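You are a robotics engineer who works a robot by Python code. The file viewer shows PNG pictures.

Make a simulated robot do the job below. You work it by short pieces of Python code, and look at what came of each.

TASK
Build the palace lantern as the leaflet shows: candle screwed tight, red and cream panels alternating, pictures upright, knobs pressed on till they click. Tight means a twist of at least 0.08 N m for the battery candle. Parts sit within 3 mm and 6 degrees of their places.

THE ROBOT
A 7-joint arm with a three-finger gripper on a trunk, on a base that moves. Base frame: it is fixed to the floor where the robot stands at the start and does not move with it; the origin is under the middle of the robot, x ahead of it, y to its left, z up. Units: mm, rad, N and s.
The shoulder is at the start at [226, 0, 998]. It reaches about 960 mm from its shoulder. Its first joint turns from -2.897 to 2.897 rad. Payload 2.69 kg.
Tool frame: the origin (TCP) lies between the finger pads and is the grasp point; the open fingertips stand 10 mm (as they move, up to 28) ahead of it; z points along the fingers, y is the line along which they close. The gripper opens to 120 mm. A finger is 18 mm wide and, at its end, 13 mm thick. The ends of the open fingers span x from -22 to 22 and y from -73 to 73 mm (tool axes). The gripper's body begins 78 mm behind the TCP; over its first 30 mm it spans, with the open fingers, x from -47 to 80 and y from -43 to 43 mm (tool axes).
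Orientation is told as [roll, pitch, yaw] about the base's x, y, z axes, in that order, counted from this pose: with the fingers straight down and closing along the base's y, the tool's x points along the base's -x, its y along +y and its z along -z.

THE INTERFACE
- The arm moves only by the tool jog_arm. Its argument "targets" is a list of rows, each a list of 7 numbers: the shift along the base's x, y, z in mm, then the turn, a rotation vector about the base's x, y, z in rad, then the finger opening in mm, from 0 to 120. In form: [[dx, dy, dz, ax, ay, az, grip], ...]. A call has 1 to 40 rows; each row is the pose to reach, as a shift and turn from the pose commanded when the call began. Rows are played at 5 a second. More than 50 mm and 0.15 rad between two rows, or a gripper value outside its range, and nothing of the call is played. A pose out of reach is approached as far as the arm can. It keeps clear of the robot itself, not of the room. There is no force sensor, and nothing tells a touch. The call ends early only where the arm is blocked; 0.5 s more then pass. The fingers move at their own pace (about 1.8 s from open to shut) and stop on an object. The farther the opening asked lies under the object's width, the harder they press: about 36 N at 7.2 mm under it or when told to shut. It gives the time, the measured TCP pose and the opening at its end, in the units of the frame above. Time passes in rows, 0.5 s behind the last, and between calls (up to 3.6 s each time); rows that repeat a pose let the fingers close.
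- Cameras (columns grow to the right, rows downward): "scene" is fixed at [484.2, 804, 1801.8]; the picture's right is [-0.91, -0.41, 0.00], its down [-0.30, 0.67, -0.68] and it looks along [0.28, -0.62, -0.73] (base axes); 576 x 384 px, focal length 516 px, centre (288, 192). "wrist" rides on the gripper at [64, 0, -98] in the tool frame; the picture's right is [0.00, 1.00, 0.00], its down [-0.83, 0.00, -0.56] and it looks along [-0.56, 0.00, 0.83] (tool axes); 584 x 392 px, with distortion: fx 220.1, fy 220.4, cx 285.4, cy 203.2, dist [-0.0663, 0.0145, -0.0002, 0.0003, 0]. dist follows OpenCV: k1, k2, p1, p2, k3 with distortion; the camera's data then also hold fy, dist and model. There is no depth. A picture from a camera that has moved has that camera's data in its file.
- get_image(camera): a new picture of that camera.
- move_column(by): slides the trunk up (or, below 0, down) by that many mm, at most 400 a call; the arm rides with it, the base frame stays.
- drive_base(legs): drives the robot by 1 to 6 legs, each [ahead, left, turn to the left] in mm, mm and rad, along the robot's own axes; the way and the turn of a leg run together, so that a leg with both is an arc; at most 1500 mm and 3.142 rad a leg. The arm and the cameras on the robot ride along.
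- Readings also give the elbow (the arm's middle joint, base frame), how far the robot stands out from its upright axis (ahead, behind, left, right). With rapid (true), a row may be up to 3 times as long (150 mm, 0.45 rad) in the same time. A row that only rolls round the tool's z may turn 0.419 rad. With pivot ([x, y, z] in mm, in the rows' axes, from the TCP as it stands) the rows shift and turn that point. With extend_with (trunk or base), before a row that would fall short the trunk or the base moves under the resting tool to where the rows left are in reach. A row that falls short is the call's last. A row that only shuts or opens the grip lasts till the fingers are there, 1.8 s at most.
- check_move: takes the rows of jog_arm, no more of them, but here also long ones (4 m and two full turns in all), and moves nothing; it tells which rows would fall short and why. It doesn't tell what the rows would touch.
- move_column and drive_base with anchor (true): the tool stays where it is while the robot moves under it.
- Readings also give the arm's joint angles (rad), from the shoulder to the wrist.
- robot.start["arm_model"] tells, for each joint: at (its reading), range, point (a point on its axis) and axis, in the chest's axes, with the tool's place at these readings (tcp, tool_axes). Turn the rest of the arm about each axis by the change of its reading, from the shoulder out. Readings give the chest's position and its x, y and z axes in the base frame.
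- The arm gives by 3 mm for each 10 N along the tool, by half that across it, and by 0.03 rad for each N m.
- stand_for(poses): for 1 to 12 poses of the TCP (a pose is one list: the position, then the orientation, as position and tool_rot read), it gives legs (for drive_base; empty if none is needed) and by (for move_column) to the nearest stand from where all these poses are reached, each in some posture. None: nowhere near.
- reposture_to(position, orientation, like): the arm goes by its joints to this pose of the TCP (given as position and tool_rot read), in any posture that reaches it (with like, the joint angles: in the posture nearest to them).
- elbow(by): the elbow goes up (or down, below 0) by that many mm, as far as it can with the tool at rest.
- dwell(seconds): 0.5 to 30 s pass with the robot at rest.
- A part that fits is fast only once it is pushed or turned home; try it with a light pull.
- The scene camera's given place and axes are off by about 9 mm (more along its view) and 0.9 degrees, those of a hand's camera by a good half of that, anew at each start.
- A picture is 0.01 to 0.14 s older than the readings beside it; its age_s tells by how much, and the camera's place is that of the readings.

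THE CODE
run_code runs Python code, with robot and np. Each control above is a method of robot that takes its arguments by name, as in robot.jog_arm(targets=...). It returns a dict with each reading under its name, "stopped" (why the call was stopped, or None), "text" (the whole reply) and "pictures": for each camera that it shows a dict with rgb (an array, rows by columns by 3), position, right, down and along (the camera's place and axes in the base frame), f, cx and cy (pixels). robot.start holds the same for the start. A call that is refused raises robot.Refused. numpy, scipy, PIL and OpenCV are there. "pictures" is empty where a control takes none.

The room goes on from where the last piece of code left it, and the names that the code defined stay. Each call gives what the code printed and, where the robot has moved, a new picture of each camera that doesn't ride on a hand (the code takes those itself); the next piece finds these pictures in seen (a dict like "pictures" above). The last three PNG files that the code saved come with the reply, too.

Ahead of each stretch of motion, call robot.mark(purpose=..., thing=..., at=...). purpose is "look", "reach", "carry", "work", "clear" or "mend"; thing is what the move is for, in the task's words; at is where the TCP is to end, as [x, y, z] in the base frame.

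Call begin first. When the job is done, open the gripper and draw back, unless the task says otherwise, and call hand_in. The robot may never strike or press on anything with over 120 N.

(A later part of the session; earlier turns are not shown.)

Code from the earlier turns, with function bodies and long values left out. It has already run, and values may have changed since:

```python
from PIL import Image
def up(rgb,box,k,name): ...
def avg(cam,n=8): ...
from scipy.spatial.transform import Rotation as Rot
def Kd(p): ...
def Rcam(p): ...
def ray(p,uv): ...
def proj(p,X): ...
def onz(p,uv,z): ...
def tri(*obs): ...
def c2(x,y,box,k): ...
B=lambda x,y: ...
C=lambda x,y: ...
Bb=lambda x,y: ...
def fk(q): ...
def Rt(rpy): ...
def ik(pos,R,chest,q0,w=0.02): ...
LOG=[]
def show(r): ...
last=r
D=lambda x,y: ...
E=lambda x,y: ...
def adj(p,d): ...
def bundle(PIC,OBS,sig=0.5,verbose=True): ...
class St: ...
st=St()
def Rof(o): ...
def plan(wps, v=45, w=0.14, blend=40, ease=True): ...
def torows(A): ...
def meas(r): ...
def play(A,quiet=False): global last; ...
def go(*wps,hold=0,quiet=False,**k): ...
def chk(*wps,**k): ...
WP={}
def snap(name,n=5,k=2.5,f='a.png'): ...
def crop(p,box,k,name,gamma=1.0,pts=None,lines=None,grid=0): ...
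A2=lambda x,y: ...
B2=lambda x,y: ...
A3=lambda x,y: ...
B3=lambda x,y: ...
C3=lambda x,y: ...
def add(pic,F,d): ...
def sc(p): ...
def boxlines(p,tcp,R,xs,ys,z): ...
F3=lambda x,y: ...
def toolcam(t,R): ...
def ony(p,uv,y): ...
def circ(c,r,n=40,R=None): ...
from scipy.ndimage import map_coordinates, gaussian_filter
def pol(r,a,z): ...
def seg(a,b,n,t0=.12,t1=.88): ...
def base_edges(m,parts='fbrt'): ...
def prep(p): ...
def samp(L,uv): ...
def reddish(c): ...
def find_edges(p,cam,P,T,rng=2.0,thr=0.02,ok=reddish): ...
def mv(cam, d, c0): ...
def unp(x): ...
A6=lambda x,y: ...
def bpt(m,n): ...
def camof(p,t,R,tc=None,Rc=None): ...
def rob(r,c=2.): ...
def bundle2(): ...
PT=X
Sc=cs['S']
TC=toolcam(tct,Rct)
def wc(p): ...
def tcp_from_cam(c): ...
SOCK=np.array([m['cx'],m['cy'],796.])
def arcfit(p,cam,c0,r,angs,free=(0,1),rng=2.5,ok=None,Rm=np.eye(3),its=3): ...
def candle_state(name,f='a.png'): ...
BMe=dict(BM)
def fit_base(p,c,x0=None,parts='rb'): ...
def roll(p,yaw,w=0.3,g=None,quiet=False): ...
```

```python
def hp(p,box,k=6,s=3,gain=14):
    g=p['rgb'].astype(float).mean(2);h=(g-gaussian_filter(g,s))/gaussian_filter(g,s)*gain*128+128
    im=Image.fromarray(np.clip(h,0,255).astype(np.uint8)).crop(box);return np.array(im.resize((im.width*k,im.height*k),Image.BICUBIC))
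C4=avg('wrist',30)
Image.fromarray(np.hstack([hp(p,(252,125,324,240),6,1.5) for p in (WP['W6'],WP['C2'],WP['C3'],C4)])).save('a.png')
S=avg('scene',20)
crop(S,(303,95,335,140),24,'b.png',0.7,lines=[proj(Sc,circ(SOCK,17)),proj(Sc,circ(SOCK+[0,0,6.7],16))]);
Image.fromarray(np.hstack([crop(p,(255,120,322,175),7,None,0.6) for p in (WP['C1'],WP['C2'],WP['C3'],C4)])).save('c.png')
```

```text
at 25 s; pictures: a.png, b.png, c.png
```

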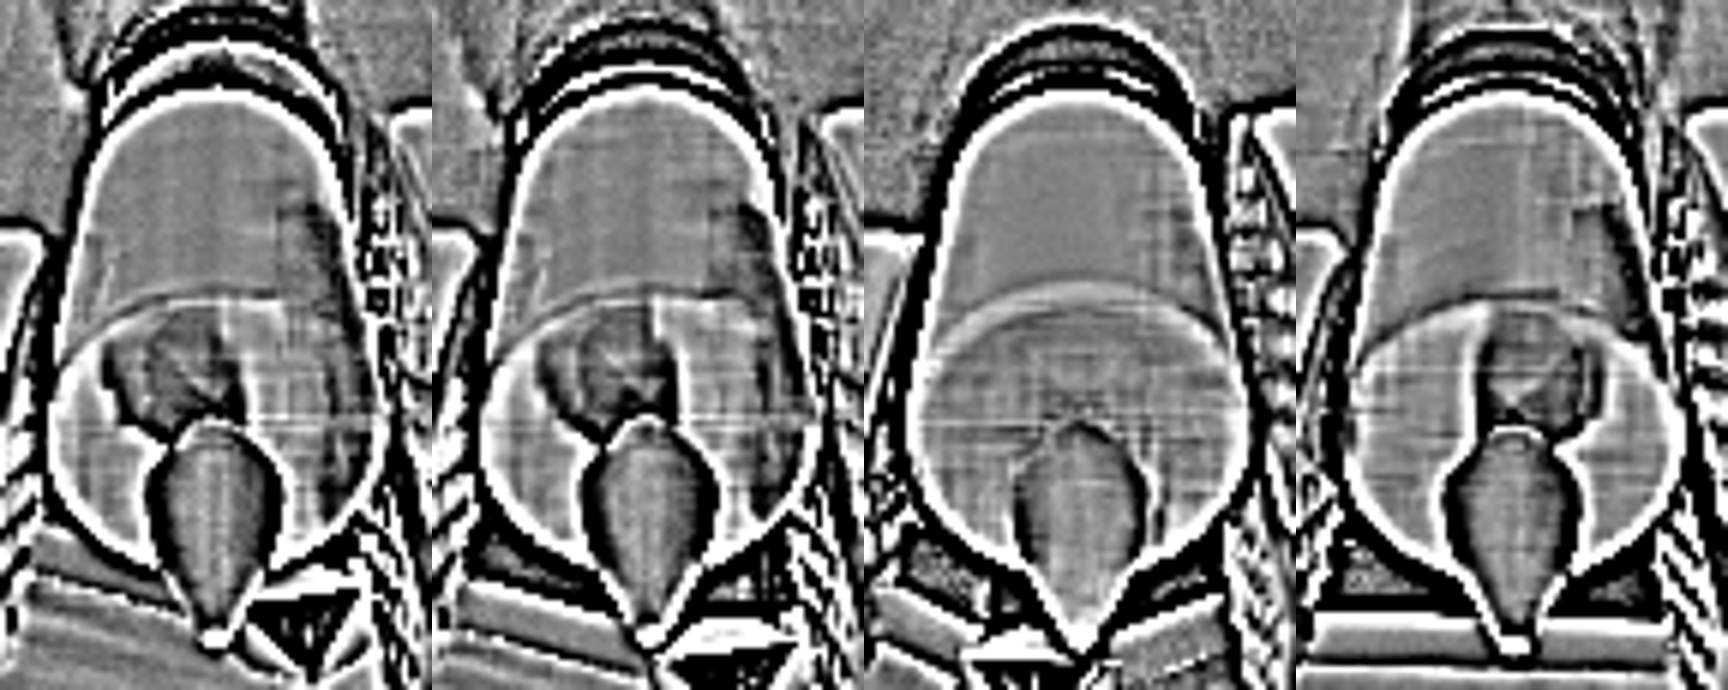

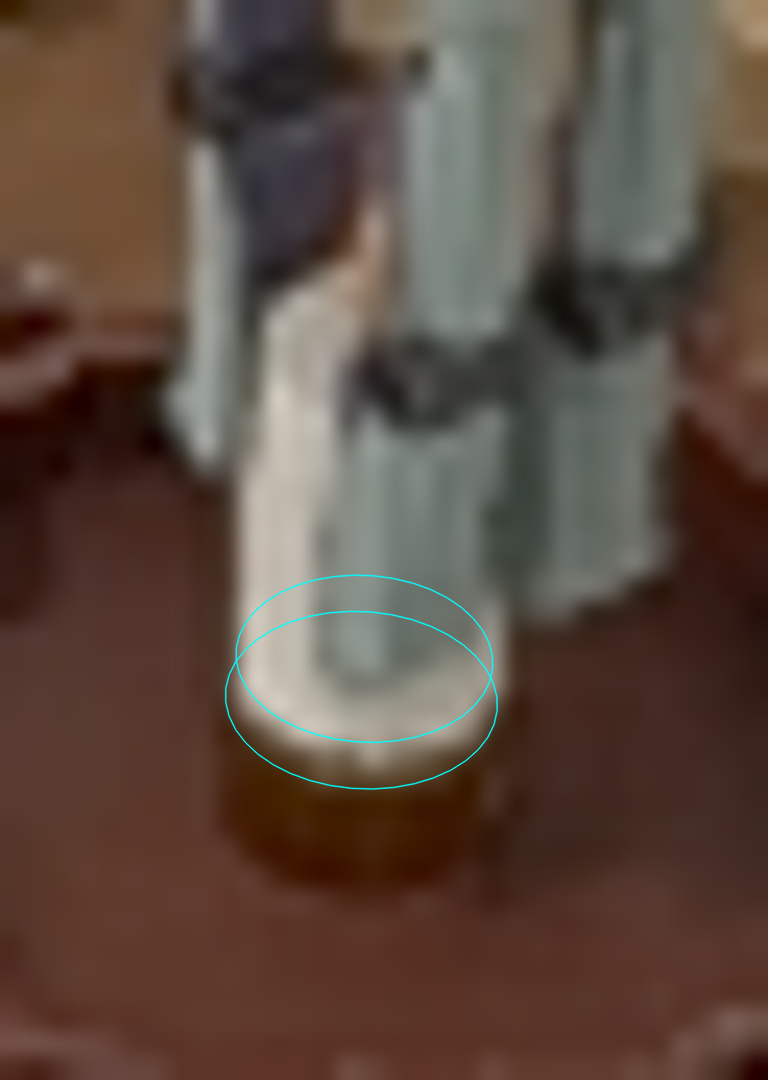

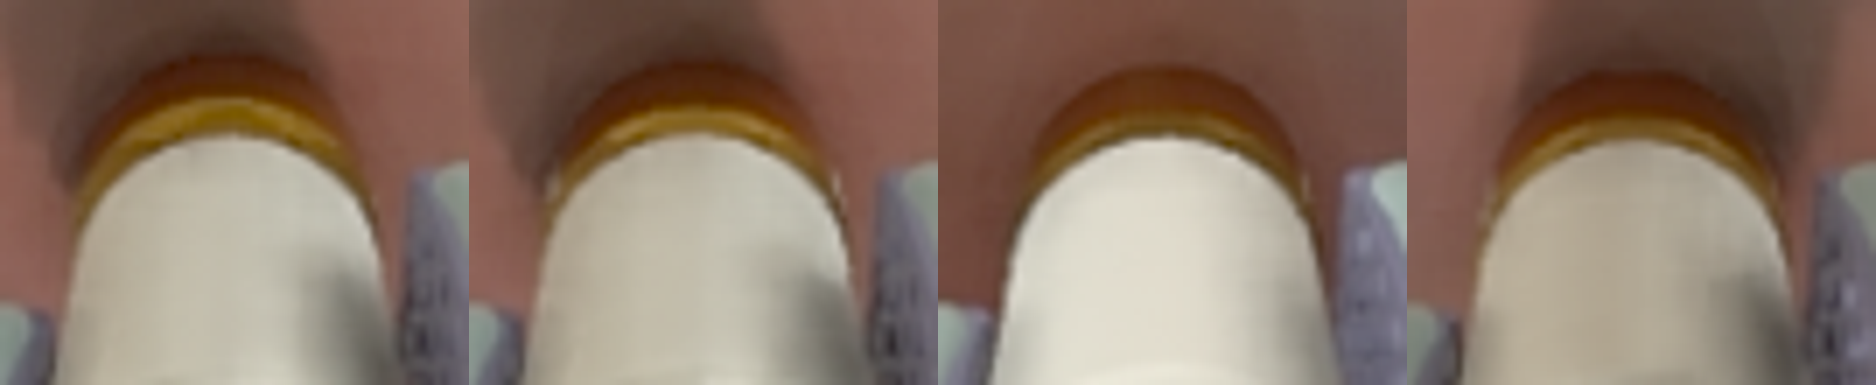

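```python
WP['C4']['rgb']=C4['rgb'];WP['C4'].pop('L',None)
for n in ('W5','W6','C1','C2','C3','C4'):
    p=WP[n]
    a=np.r_[np.linspace(1.3,2.5,24),-np.linspace(1.3,2.5,24)]
    t=arcfit(p,TC,[.8,.4,3],16,a,(0,1,2));b=arcfit(p,TC,[.8,.4,53],16,np.linspace(-1.25,1.25,40),(0,1,2))
    # flame tip row, and profile along the middle column
    col=p['rgb'][:,286:290].astype(float).mean(1)
    print(n,'top',t[0][:3],round(t[2],2),'bot',b[0][:3],round(b[2],2))
import matplotlib
```

```text
W5 top [-1.26  0.36  5.85] 0.23 bot [ 0.4   0.3  53.39] 0.19
W6 top [-1.31  0.48  5.22] 0.2 bot [ 0.55  0.41 53.9 ] 0.08
C1 top [-1.61  0.43  5.46] 0.17 bot [ 0.36  0.44 54.62] 0.06
C2 top [-1.38  0.53  5.47] 0.25 bot [ 0.52  0.34 54.36] 0.07
C3 top [-1.08  0.26  4.84] 0.21 bot [ 0.66  0.28 53.06] 0.06
C4 top [-1.62  0.48  4.42] 0.17 bot [ 0.18  0.37 53.55] 0.1
Traceback (most recent call last):
  File "code28", line 10, in <module>
    import matplotlib
ModuleNotFoundError: No module named 'matplotlib'
at 25 s; pictures: none, as the robot has not moved
```

```python
Image.fromarray(np.vstack([np.hstack([crop(WP[n],(272,124,304,148),14,None,0.6) for n in ('C1','C2','C3','C4')]),np.hstack([crop(WP[n],(272,190,304,240),14,None,0.6) for n in ('C1','C2','C3','C4')])])).save('a.png')
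for n in ('C1','C2','C3','C4'):
    p=WP[n];c=wc(p);b=fit_base(p,c);ang=np.linspace(-1,1,30)+np.pi+p['cmd'][1][2]
    s=SOCK+b[:3]
    print(n,'TCP z rel',(c['T'][2]-b[2]).round(2),'brass top',arcfit(p,c,s,17,ang,(2,),rng=1.5)[0][2]-b[2],'brass foot',arcfit(p,c,s-[0,0,16],17,ang,(2,),rng=2)[0][2]-b[2])
```

```text
C1 TCP z rel 858.73 brass top 794.9655302085865 brass foot 777.0371848267952
C2 TCP z rel 856.47 brass top 795.2212936439028 brass foot 776.8769145712201
C3 TCP z rel 855.21 brass top 794.5609754686054 brass foot 777.0414682409164
C4 TCP z rel 854.27 brass top 795.6994822643284 brass foot 777.7030695898502
at 25 s; pictures: a.png
```

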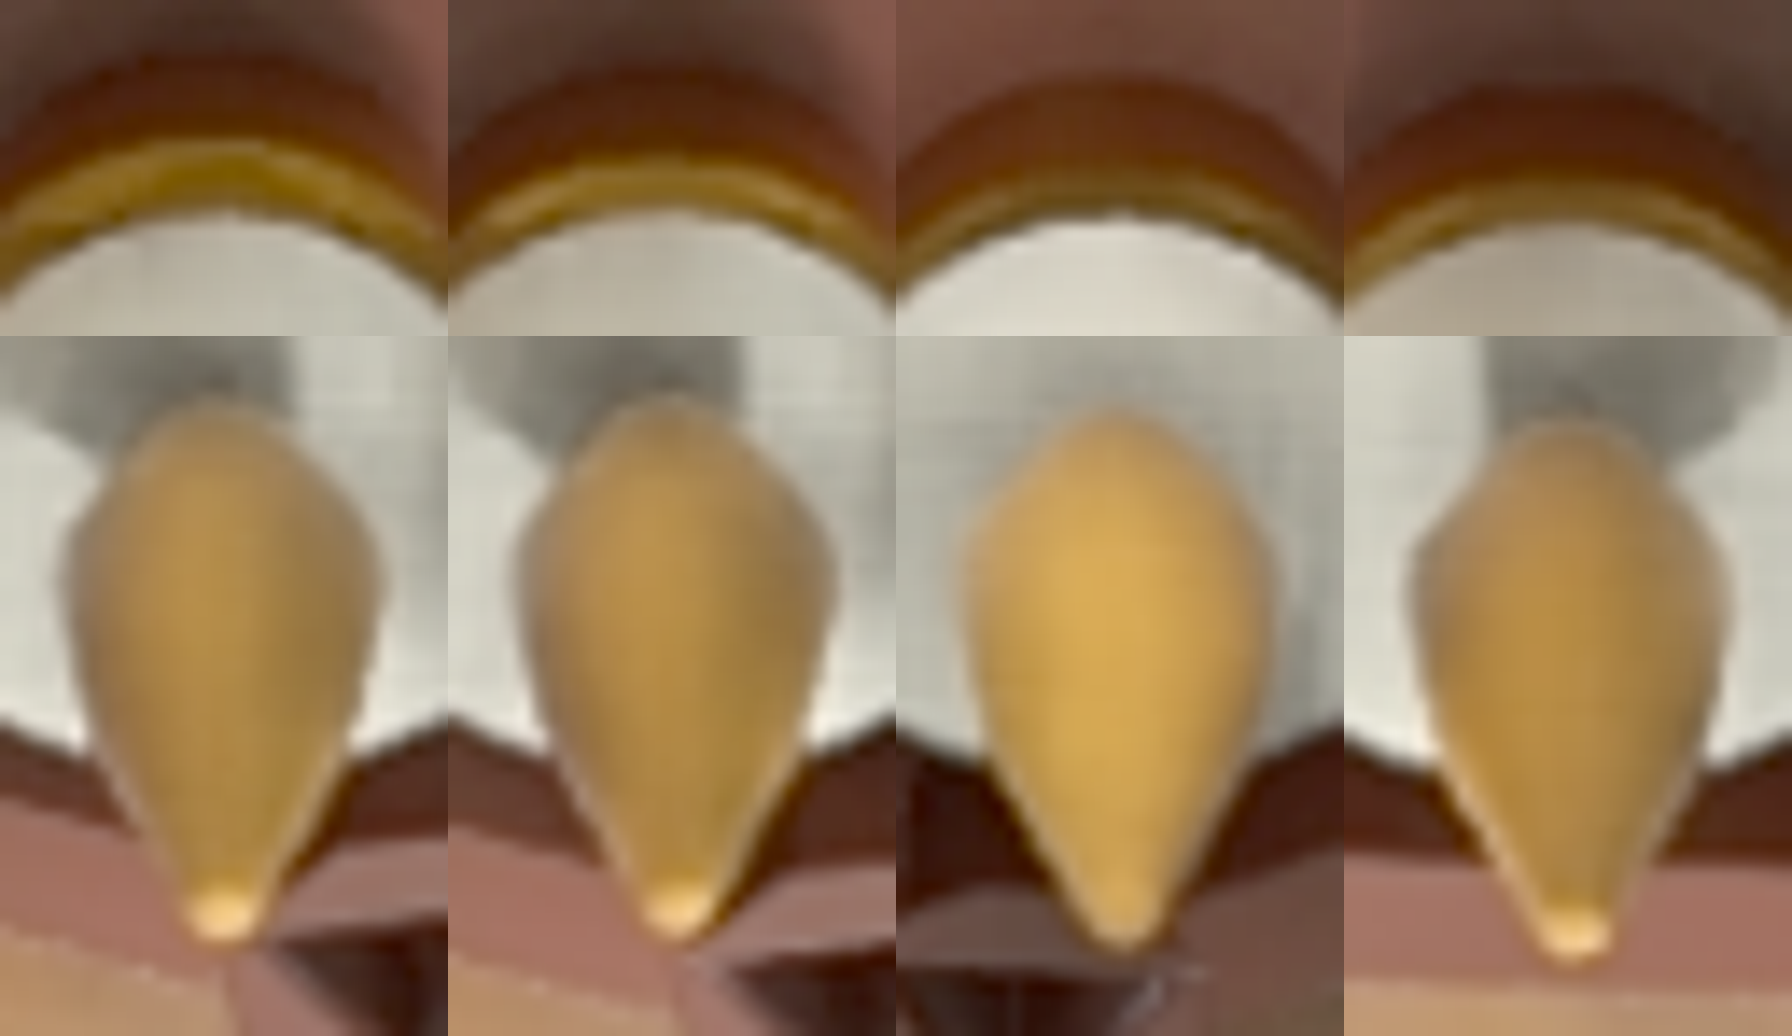

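```python
def rollrows(p,y0,y1,g,w):
    n=int(np.ceil(abs(y1-y0)/w));return [[*p,0,0,y,g] for y in np.linspace(y0,y1,n+1)[1:]]
def stroke(z,y0=0.45,y1=-5.25,g=28.5,push=1.2,w=0.36,xy=(870.9,-312.7)):
    p0=st.p.copy();p=[*xy,z];y=st.o[2]
    A=[[*p0,0,0,y,42],[*p,0,0,y+.1,42]]+rollrows(p,y+.1,y0,42,.41)+[[*p,0,0,y0,g]]
    play(np.array(A),True)
    p=[*xy,z-push]
    play(np.array([[*p,0,0,y0-.12,g]]+rollrows(p,y0-.12,y1,g,w)))
def cstate(name,f='a.png'):
    p=snap(name,8,f=None);c=wc(p);b=fit_base(p,c)
    a=np.r_[np.linspace(1.3,2.5,24),-np.linspace(1.3,2.5,24)]
    best=min((arcfit(p,TC,[.3,.4,z0],16,a,(1,2)) for z0 in (1,3,5)),key=lambda r:r[2]/(r[1]/48)**4)
    zt=best[0][2];bt=arcfit(p,TC,[.3,.4,zt+51],16,np.linspace(-1.25,1.25,40),(1,2))[0][2]
    z=c['T'][2]-b[2]
    print(name,'TCP z rel %.2f'%z,'top in hand %.2f'%zt,'-> top z %.2f'%(z-zt),'bottom z %.2f'%(z-bt),'base',b[:2],'dyaw deg %.2f'%np.degrees(b[3]))
    if f:crop(p,(200,90,380,250),6,f,0.7)
    return p
_snap=snap
for n in ('C1','C2','C3','C4'):
    snap=lambda name,*a,**k:WP[name]
    cstate(n,None)
snap=_snap
stroke(852.5)
cstate('C5');
```

```text
C1 TCP z rel 858.73 top in hand 3.52 -> top z 855.21 bottom z 803.91 base [0.71 1.22] dyaw deg -0.15
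C2 TCP z rel 856.47 top in hand 3.75 -> top z 852.72 bottom z 801.37 base [0.15 1.05] dyaw deg -0.13
C3 TCP z rel 855.21 top in hand 3.48 -> top z 851.73 bottom z 800.96 base [-0.84 -0.23] dyaw deg -0.25
C4 TCP z rel 854.27 top in hand 2.51 -> top z 851.76 bottom z 801.11 base [-0.02  0.4 ] dyaw deg -0.00
["joints allow a turn about the tool's z of: [2.967, -0.175]"]
t 34.2 cmd [ 870.9 -312.7  851.3] [ 0.    0.   -5.25] err [-0.9  0.   0.1] mrad [1.53 2.58 1.81] w 31.6 q [1.658, 1.962, -1.414, 2.405, -1.19, 1.384, 2.855] elb [588.4, -533.2, 1140.6] chest z 997.3
["joints allow a turn about the tool's z of: [0.0, -5.934]"]
C5 TCP z rel 850.82 top in hand 0.70 -> top z 850.11 bottom z 800.34 base [-0.54  0.54] dyaw deg 0.11
at 34 s; pictures: scene, a.png
```

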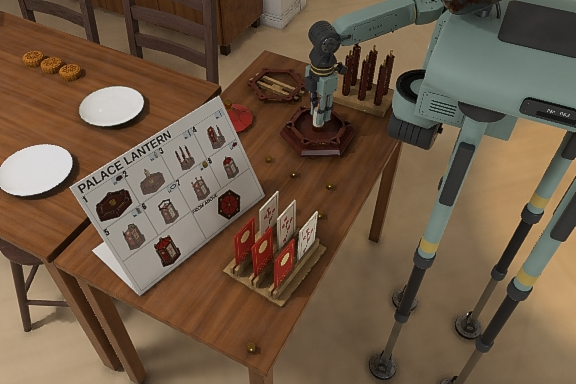

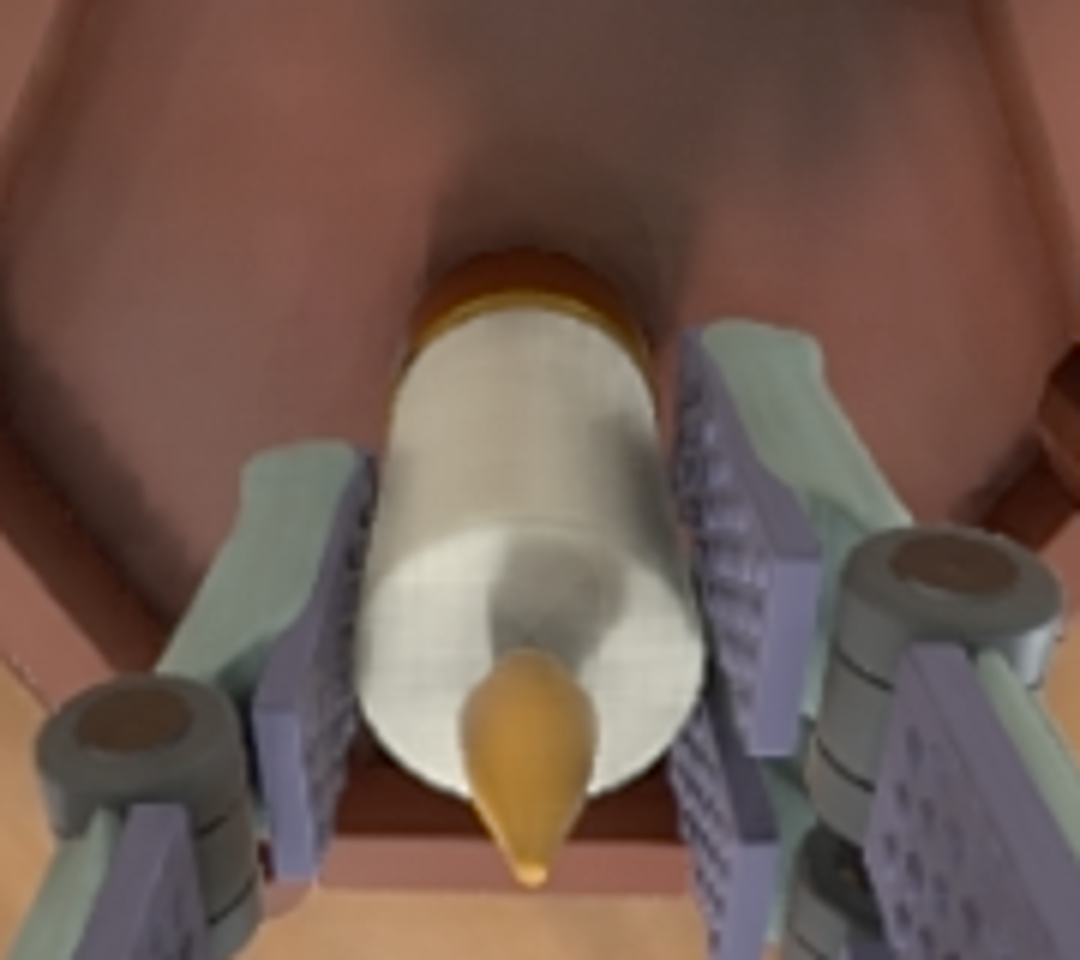

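```python
stroke(851.5,g=29.0)
cstate('C6');
```

```text
["joints allow a turn about the tool's z of: [2.793, -0.175]"]
t 42.9 cmd [ 870.9 -312.7  850.3] [ 0.    0.   -5.25] err [-0.8 -0.1 -0.9] mrad [-0.69  2.74 -5.19] w 30.9 q [1.649, 1.932, -1.403, 2.405, -1.204, 1.415, 2.875] elb [591.2, -532.6, 1128.3] chest z 995.1
["joints allow a turn about the tool's z of: [0.0, -5.934]"]
C6 TCP z rel 849.86 top in hand 1.30 -> top z 848.56 bottom z 798.81 base [-0.28  0.59] dyaw deg 0.03
at 43 s; pictures: scene, a.png
```

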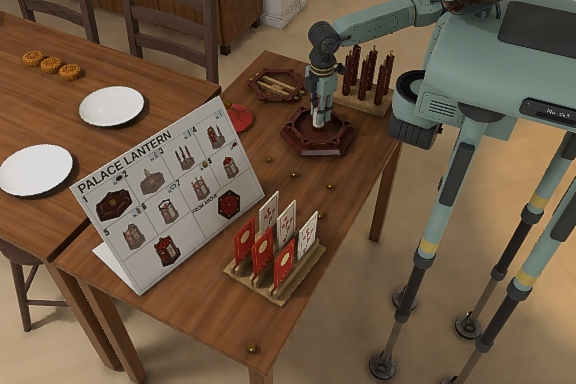

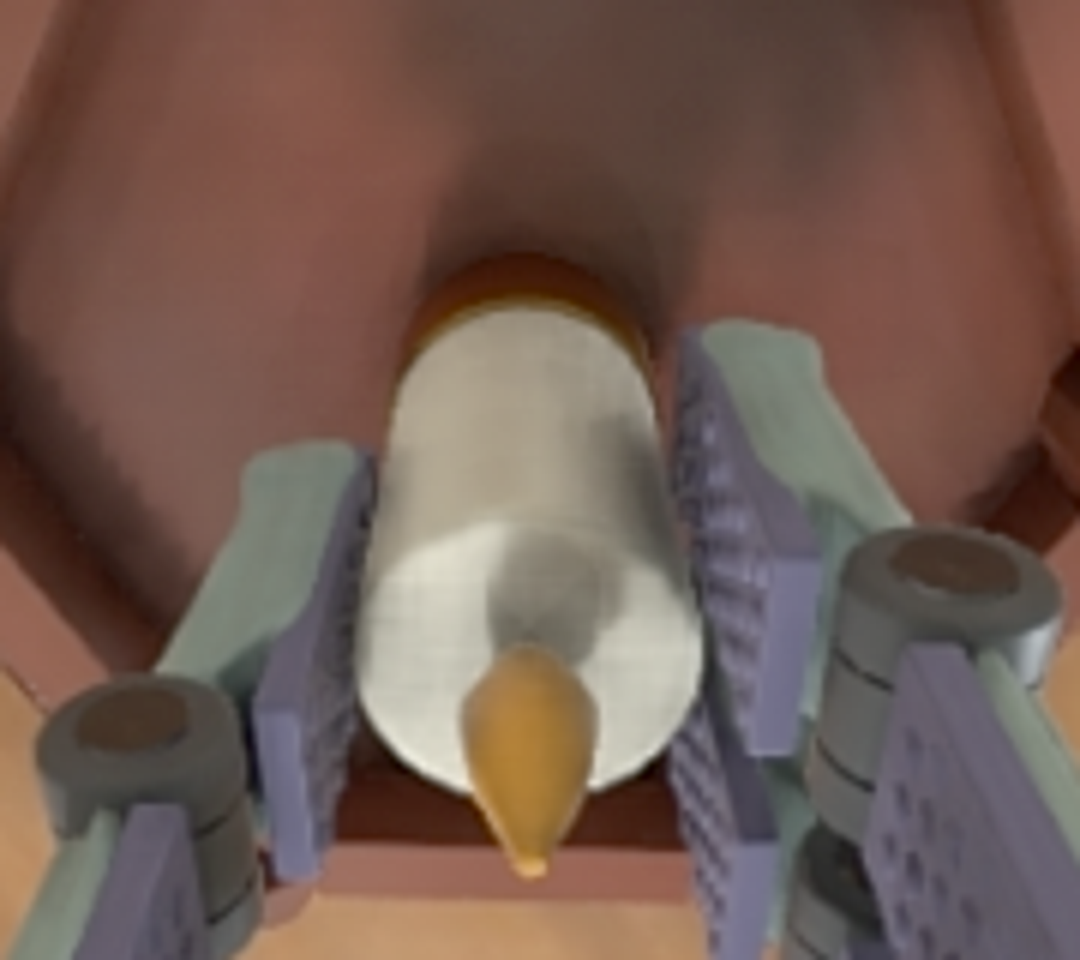

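```python
def base_yaw(p,c):
    L=prep(p);best=[]
    for d in np.radians(np.arange(-30,30,.5)):
        m=dict(BMe);m['th']+=d;P,T=base_edges(m,'rb');uv=proj(c,P);t=proj(c,P+T*.2)-uv;t/=np.linalg.norm(t,axis=1)[:,None];n=np.stack([-t[:,1],t[:,0]],1)
        a,b=samp(L,uv+n*1.3),samp(L,uv-n*1.3);g=np.minimum(np.linalg.norm(a-b,axis=1),.1)*reddish(a)*reddish(b)*(uv[:,1]>2)
        best.append((g.sum(),d))
    return max(best)[1]
def cstate(name,f='a.png'):
    p=snap(name,6,f=None);c=wc(p);b=fit_base(p,c,[0,0,0,base_yaw(p,c)])
    a=np.r_[np.linspace(1.3,2.5,24),-np.linspace(1.3,2.5,24)]
    best=min((arcfit(p,TC,[.3,.4,z0],16,a,(1,2)) for z0 in (-1,1,3)),key=lambda r:r[2]/(r[1]/48)**4)
    zt=best[0][2];z=c['T'][2]-b[2]
    print(name,'yaw %.2f'%st.o[2],'TCP z rel %.2f'%z,'top in hand %.2f'%zt,'-> top z %.2f'%(z-zt),'base',b[:2],'dyaw deg %.2f'%np.degrees(b[3]),'w',last['width'],'yaw err %.1f'%(LOG[-1][3][2]*1e3))
    if f:crop(p,(120,0,460,260),4,f,0.7)
    return np.degrees(b[3])
def rewind(z,g,y0=0.45,xy=(870.9,-312.7)):
    p0=st.p.copy();p=[*xy,z];y=st.o[2]
    play(np.array([[*p0,0,0,y,42],[*p,0,0,y+.1,42]]+rollrows(p,y+.1,y0,42,.41)+[[*p,0,0,y0,g]]),True)
rewind(850.5,29.2)
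p=[870.9,-312.7,848.7]
for i,y in enumerate(np.linspace(0.45,-5.25,7)[1:]):
    y0=st.o[2]
    A=([[*p,0,0,y0-.12,st.g]]+rollrows(p,y0-.12,y,st.g,.3)) if i==0 else rollrows(p,y0,y,st.g,.33)
    play(np.array(A),True)
    if abs(cstate('C7_%d'%i))>1:break
```

```text
["joints allow a turn about the tool's z of: [2.967, -0.175]"]
["joints allow a turn about the tool's z of: [2.094, -1.222]"]
C7_0 yaw -0.50 TCP z rel 850.95 top in hand 3.33 -> top z 847.62 base [ 0.82 -0.54] dyaw deg -0.26 w 30.9 yaw err 2.0
["joints allow a turn about the tool's z of: [1.047, -2.094]"]
C7_1 yaw -1.45 TCP z rel 850.61 top in hand 2.59 -> top z 848.02 base [ 0.18 -0.27] dyaw deg -0.32 w 30.9 yaw err 5.0
["joints allow a turn about the tool's z of: [0.524, -3.142]"]
C7_2 yaw -2.40 TCP z rel 849.10 top in hand 1.23 -> top z 847.87 base [-0.25  0.74] dyaw deg -0.28 w 30.9 yaw err -2.0
["joints allow a turn about the tool's z of: [0.349, -4.014]"]
C7_3 yaw -3.35 TCP z rel 849.37 top in hand 1.40 -> top z 847.97 base [0.35 0.84] dyaw deg -0.32 w 30.9 yaw err -0.2
["joints allow a turn about the tool's z of: [0.349, -5.061]"]
C7_4 yaw -4.30 TCP z rel 849.28 top in hand 1.76 -> top z 847.52 base [0.39 0.77] dyaw deg -0.14 w 30.9 yaw err -1.2
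["joints allow a turn about the tool's z of: [0.0, -5.934]"]
C7_5 yaw -5.25 TCP z rel 849.35 top in hand 1.40 -> top z 847.96 base [0.3  1.18] dyaw deg -0.15 w 30.9 yaw err 1.8
at 54 s; pictures: scene, a.png
```

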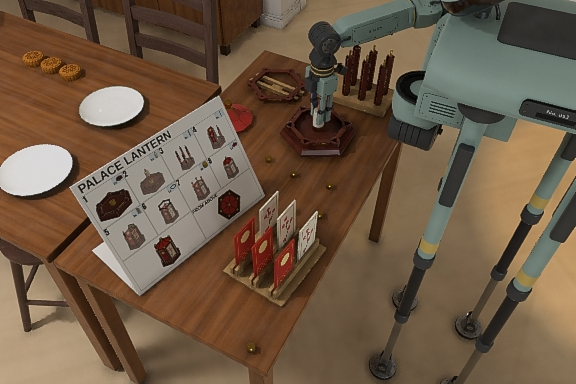

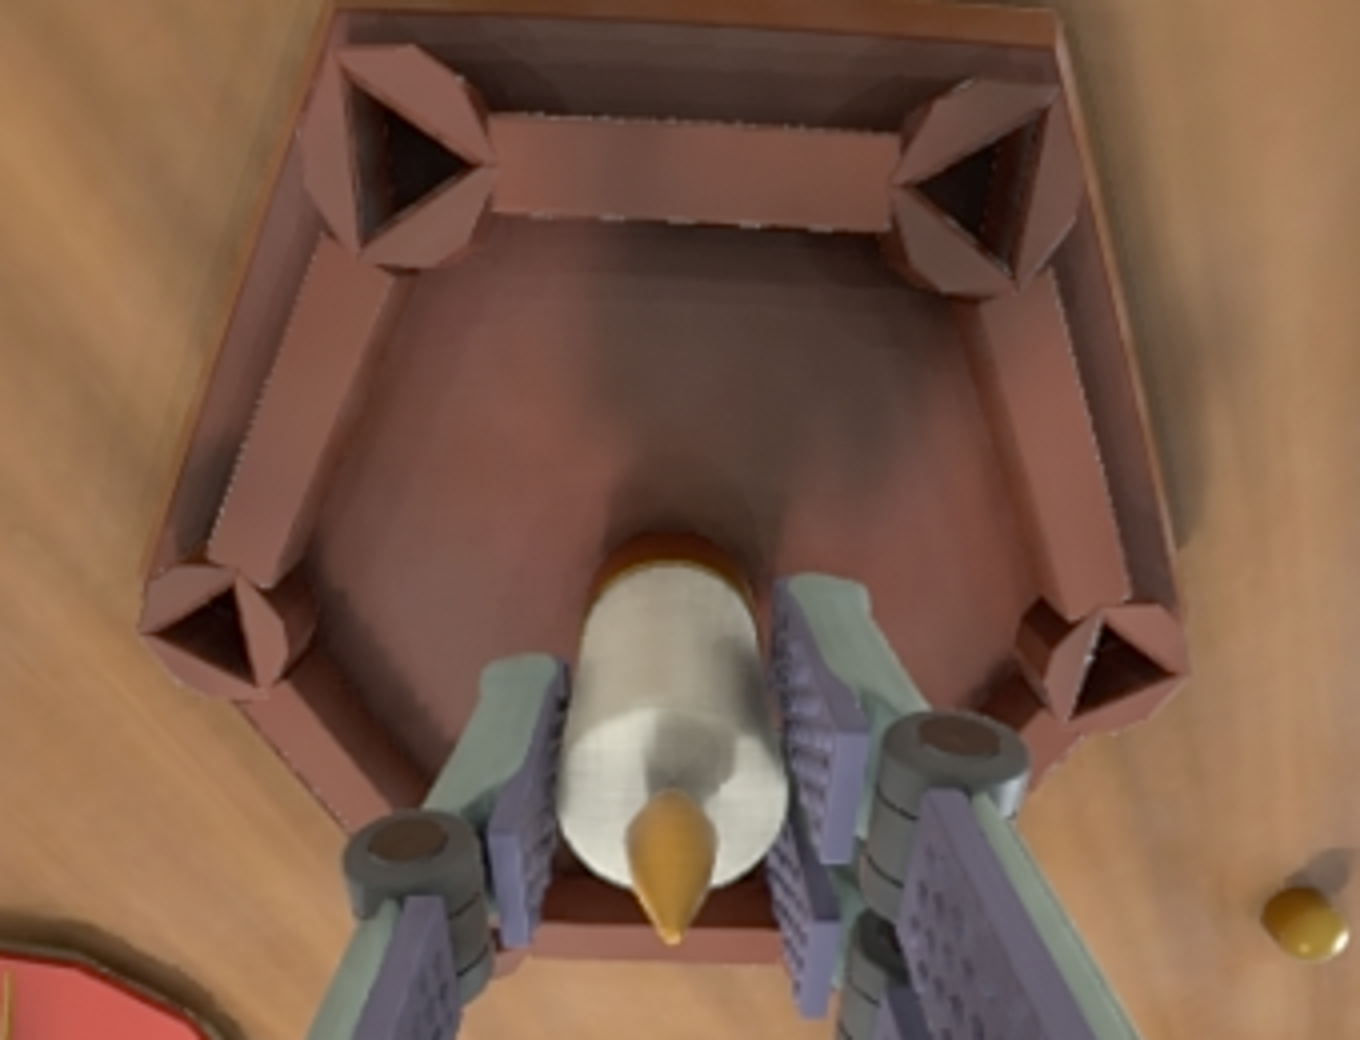

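```python
WP['C7_5']['rgb']=avg('wrist',20)['rgb'];WP['C7_5'].pop('L',None)
ns=('C4','C5','C6','C7_5')
Image.fromarray(np.vstack([np.hstack([crop(WP[n],(266,126,310,156),10,None,0.6) for n in ns]),np.hstack([crop(WP[n],(266,190,310,245),10,None,0.6) for n in ns])])).save('a.png')
for n in ns:
    p=WP[n];c=wc(p);b=fit_base(p,c);ang=np.linspace(-1,1,30)+np.pi+p['cmd'][1][2];s=SOCK+b[:3]
    foot=arcfit(p,c,s-[0,0,19],17,ang,(2,),rng=2)[0][2]-b[2]
    bot=arcfit(p,c,s+[0,0,2],16,ang,(2,),rng=2.5)[0][2]-b[2]
    print(n,'foot %.2f candle bottom %.2f diff %.2f'%(foot,bot,bot-foot))
```

```text
C4 foot 777.70 candle bottom 800.05 diff 22.35
C5 foot 777.02 candle bottom 798.48 diff 21.46
C6 foot 777.32 candle bottom 795.82 diff 18.50
C7_5 foot 777.29 candle bottom 793.76 diff 16.47
at 54 s; pictures: a.png
```

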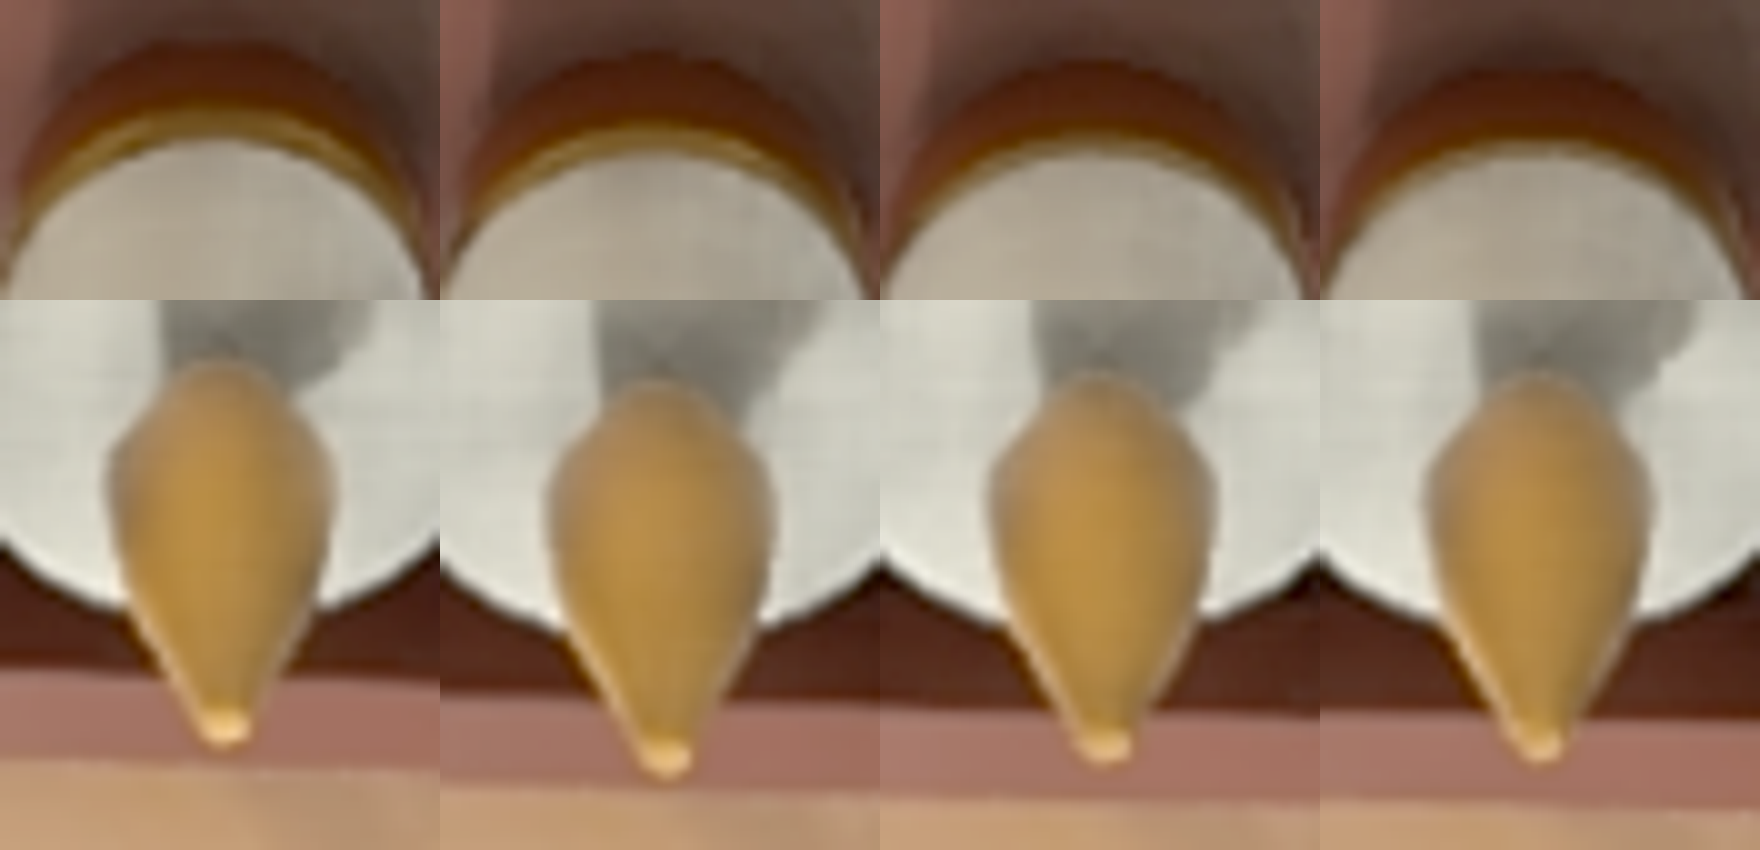

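```python
rewind(849.5,27.5,y0=-2.4)
p=[870.9,-312.7,848.2]
for i,y in enumerate([-2.75,-3.35,-4.3,-5.25]):
    y0=st.o[2]
    A=([[*p,0,0,y0-.12,st.g]]+rollrows(p,y0-.12,y,st.g,.25)) if i==0 else rollrows(p,y0,y,st.g,.33)
    play(np.array(A),True)
    if abs(cstate('C8_%d'%i))>1:break
```

```text
["joints allow a turn about the tool's z of: [2.269, -3.142]"]
["joints allow a turn about the tool's z of: [1.92, -3.491]"]
C8_0 yaw -2.75 TCP z rel 848.78 top in hand 1.16 -> top z 847.61 base [-0.11  0.02] dyaw deg -0.35 w 30.9 yaw err 6.0
["joints allow a turn about the tool's z of: [1.396, -4.014]"]
C8_1 yaw -3.35 TCP z rel 848.81 top in hand 1.00 -> top z 847.81 base [0.13 0.12] dyaw deg -0.41 w 30.9 yaw err 1.8
["joints allow a turn about the tool's z of: [0.349, -5.061]"]
C8_2 yaw -4.30 TCP z rel 848.60 top in hand 1.15 -> top z 847.46 base [0.48 1.38] dyaw deg -0.36 w 30.9 yaw err 6.8
["joints allow a turn about the tool's z of: [0.0, -5.934]"]
C8_3 yaw -5.25 TCP z rel 848.53 top in hand 0.84 -> top z 847.69 base [-0.34  0.46] dyaw deg -0.29 w 30.9 yaw err 3.8
at 62 s; pictures: scene, a.png
```

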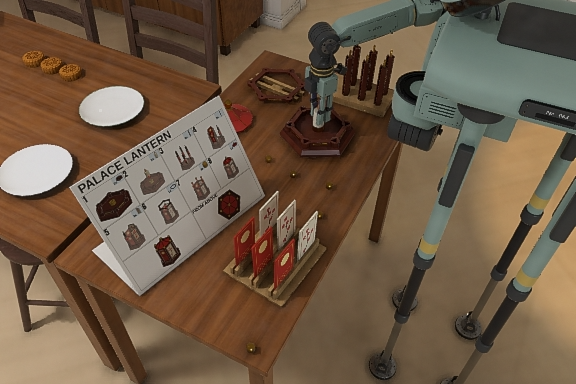

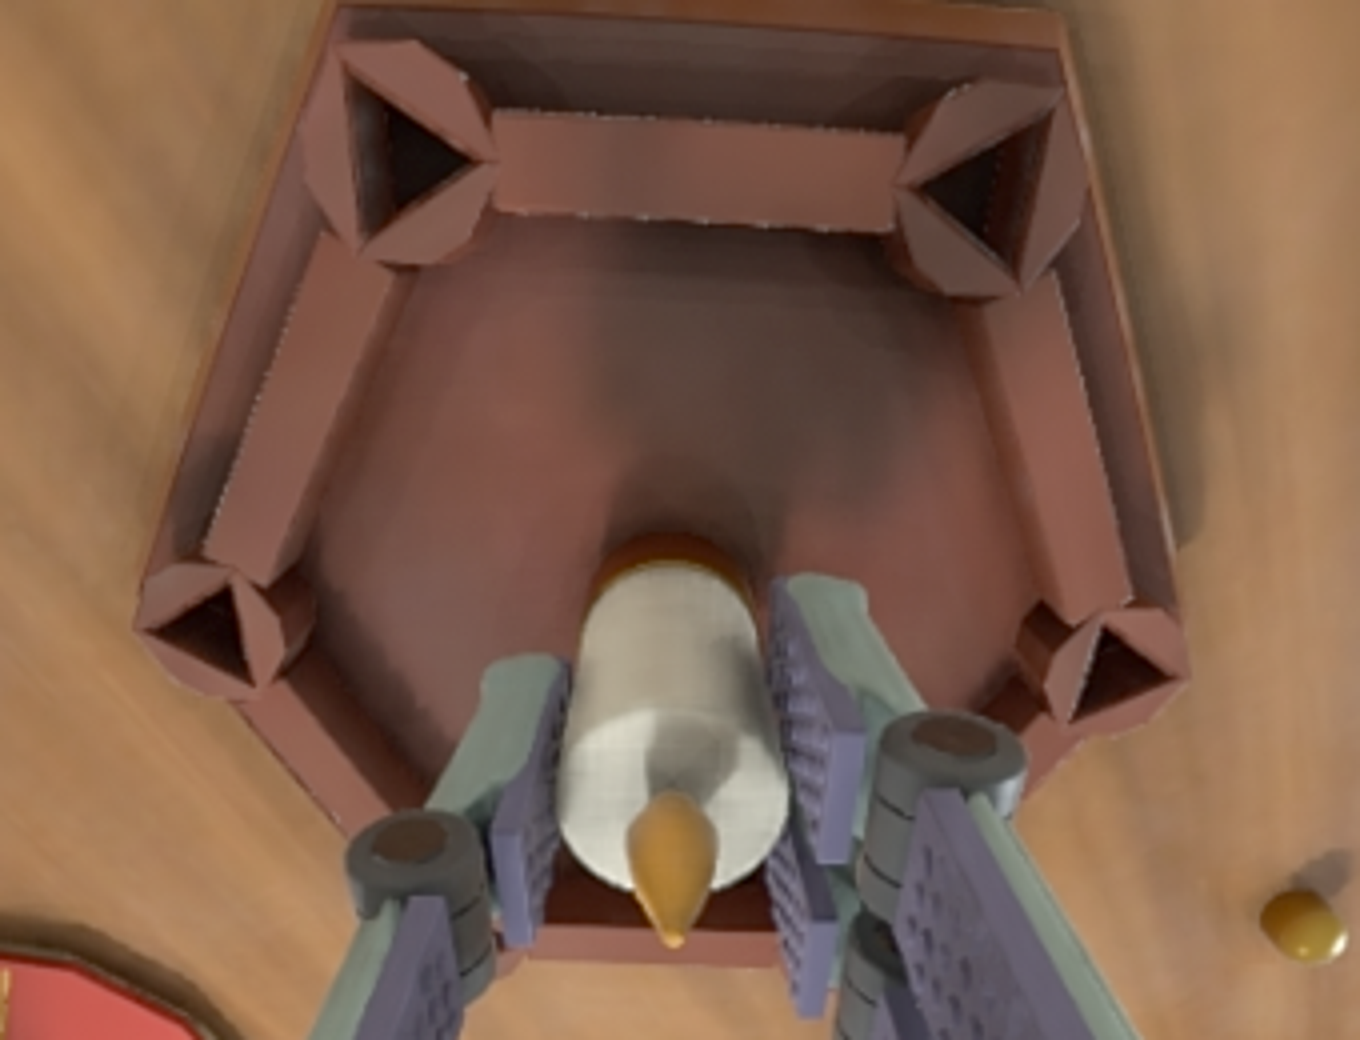

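```python
go(([870.9,-312.7,850.8],None))
cstate('C9');
print([ (round(l[1][2],2),round(l[3][2]*1e3,1)) for l in LOG])
```

```text
t 62.2 cmd [ 870.9 -312.7  850.8] [ 0.    0.   -5.25] err [-0.3  0.1 -2.8] mrad [-3.44  2.04  3.81] w 30.9 q [1.655, 1.957, -1.403, 2.407, -1.19, 1.398, 2.857] elb [588.5, -530.9, 1133.9] chest z 993.4
["joints allow a turn about the tool's z of: [0.0, -5.934]"]
C9 yaw -5.25 TCP z rel 848.59 top in hand 0.84 -> top z 847.75 base [-0.35  0.48] dyaw deg -0.31 w 30.9 yaw err 3.8
[(np.float64(-1.57), np.float64(1.0)), (np.float64(-3.14), np.float64(0.0)), (np.float64(-3.14), np.float64(-0.0)), (np.float64(-3.14), np.float64(-0.0)), (np.float64(0.3), np.float64(-3.0)), (np.float64(0.3), np.float64(-3.0)), (np.float64(0.3), np.float64(-3.0)), (np.float64(-2.6), np.float64(-0.0)), (np.float64(-5.25), np.float64(1.8)), (np.float64(0.45), np.float64(-3.0)), (np.float64(-5.25), np.float64(1.8)), (np.float64(0.45), np.float64(2.0)), (np.float64(-5.25), np.float64(-5.2)), (np.float64(0.45), np.float64(1.0)), (np.float64(-0.5), np.float64(2.0)), (np.float64(-1.45), np.float64(5.0)), (np.float64(-2.4), np.float64(-2.0)), (np.float64(-3.35), np.float64(-0.2)), (np.float64(-4.3), np.float64(-1.2)), (np.float64(-5.25), np.float64(1.8)), (np.float64(-2.4), np.float64(2.0)), (np.float64(-2.75), np.float64(6.0)), (np.float64(-3.35), np.float64(1.8)), (np.float64(-4.3), np.float64(6.8)), (np.float64(-5.25), np.float64(3.8)), (np.float64(-5.25), np.float64(3.8))]
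at 62 s; pictures: scene, a.png
```

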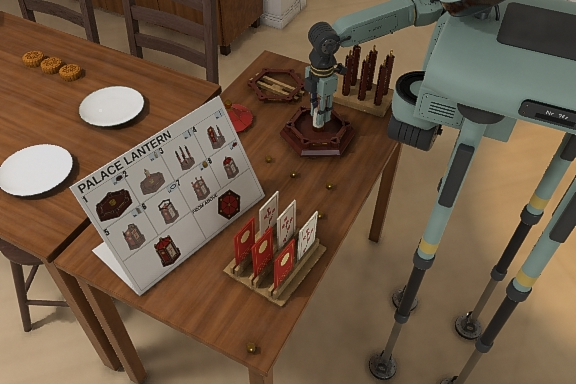

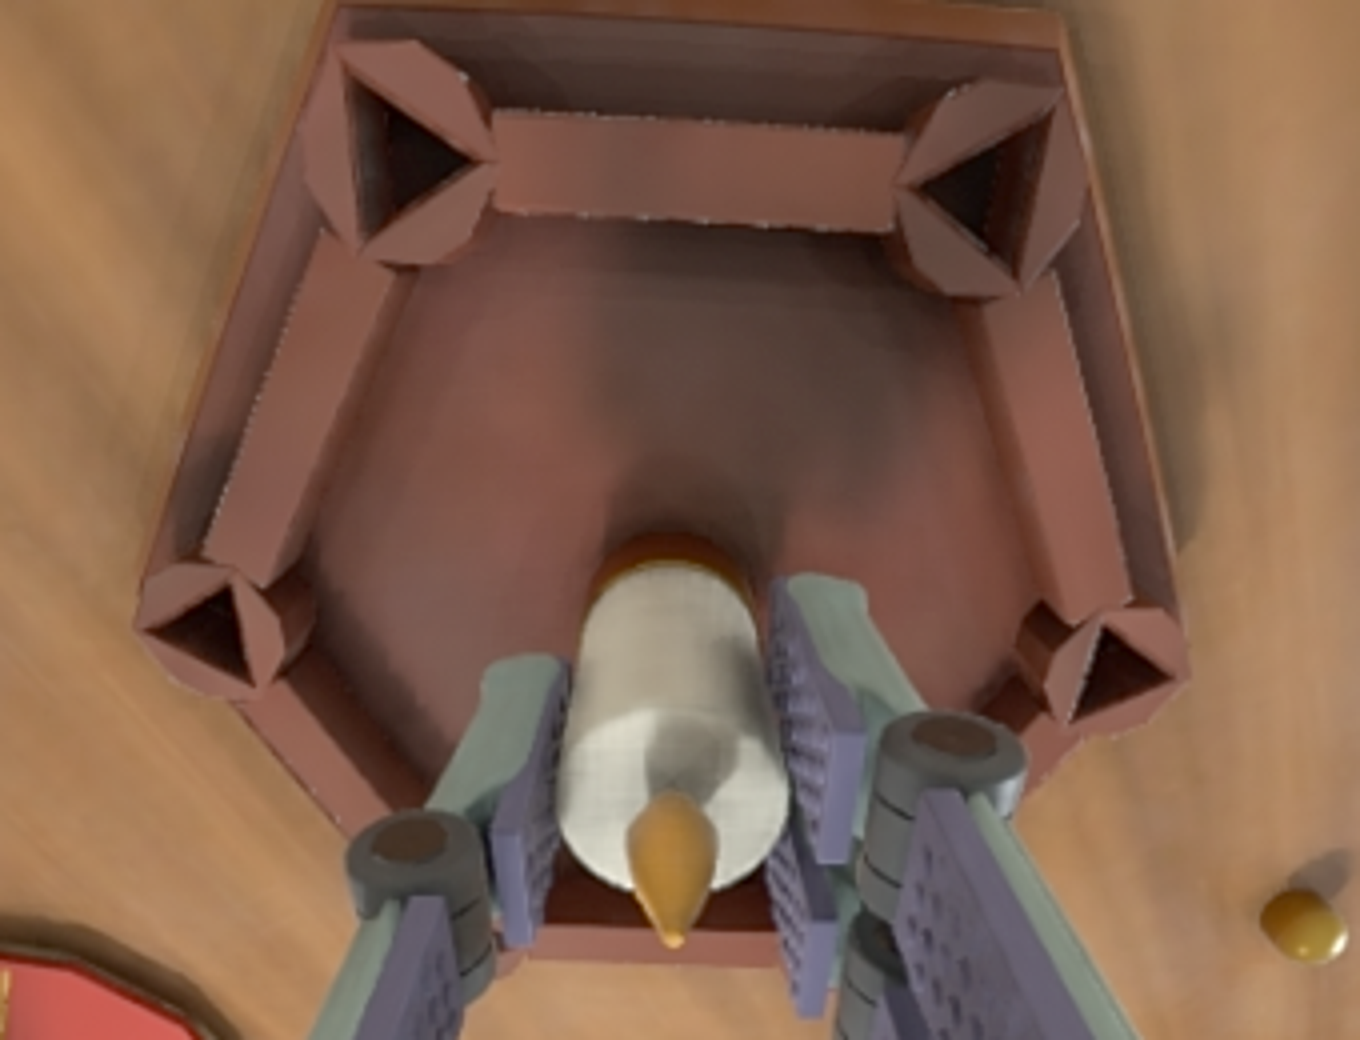

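```python
_play=play
def play(A,quiet=False):
    global last
    for i in range(0,len(A),40):
        a=A[i:i+40];r=robot.jog_arm(targets=torows(a));last=r
        if r['stopped']:
            print('STOPPED',r['text']);raise RuntimeError('stopped')
        st.p=a[-1,:3].copy();st.o=a[-1,3:6].copy();st.g=a[-1,6]
    p,R=meas(r);e=Rot.from_matrix(R@Rof(st.o).T).as_rotvec()
    LOG.append((st.p.copy(),st.o.copy(),p-st.p,e,r['width']))
    if not quiet: print('t',r['clock'],'cmd',st.p,st.o.round(3).tolist(),'err',p-st.p,'mrad',(e*1000).round(1),'w',r['width'],'q',np.round(r['joint angles'],2),'elb',np.round(r['elbow']))
    extra=[l for l in r['text'].split('\n') if l.split(':')[0] not in ('clock','position','tool_rot','width','joint angles','elbow','trunk travel left (down, up)','robot x, y, heading','stands out','chest position','chest axes',"joints allow a turn about the tool's z of")]
    if extra: print(extra)
    return r
POST={k:PT[k][:2].copy() for k in ('p1','p2','p3','p4','p5','p6')}
YP=np.radians(-92.3)
robot.mark(purpose='clear',thing='candle',at=[871,-313,930])
go(([870.9,-312.7,849],None,44),quiet=True)
wps=[([870.9,-312.7,935],-4.75),([862,-440,985],-2.9,36),([*POST['p1'],975],YP,36)]
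chk(*wps)
robot.mark(purpose='reach',thing='post',at=[*POST['p1'],900])
go(*wps,w=0.148,blend=30)
p=snap('P1h');crop(p,(200,120,380,335),6,'b.png',0.6);
```

```text
27 every row is in reach
t 68.5 cmd [ 855.9  -518.42  975.  ] [0.0, 0.0, -1.611] err [-0.3   0.12 -2.3 ] mrad [ 6.  -1.2  2.9] w 36.0 q [ 1.89  1.87 -1.2   1.91 -1.15  1.8  -1.4 ] elb [ 508. -532. 1111.]
at 69 s; pictures: scene, a.png, b.png
```

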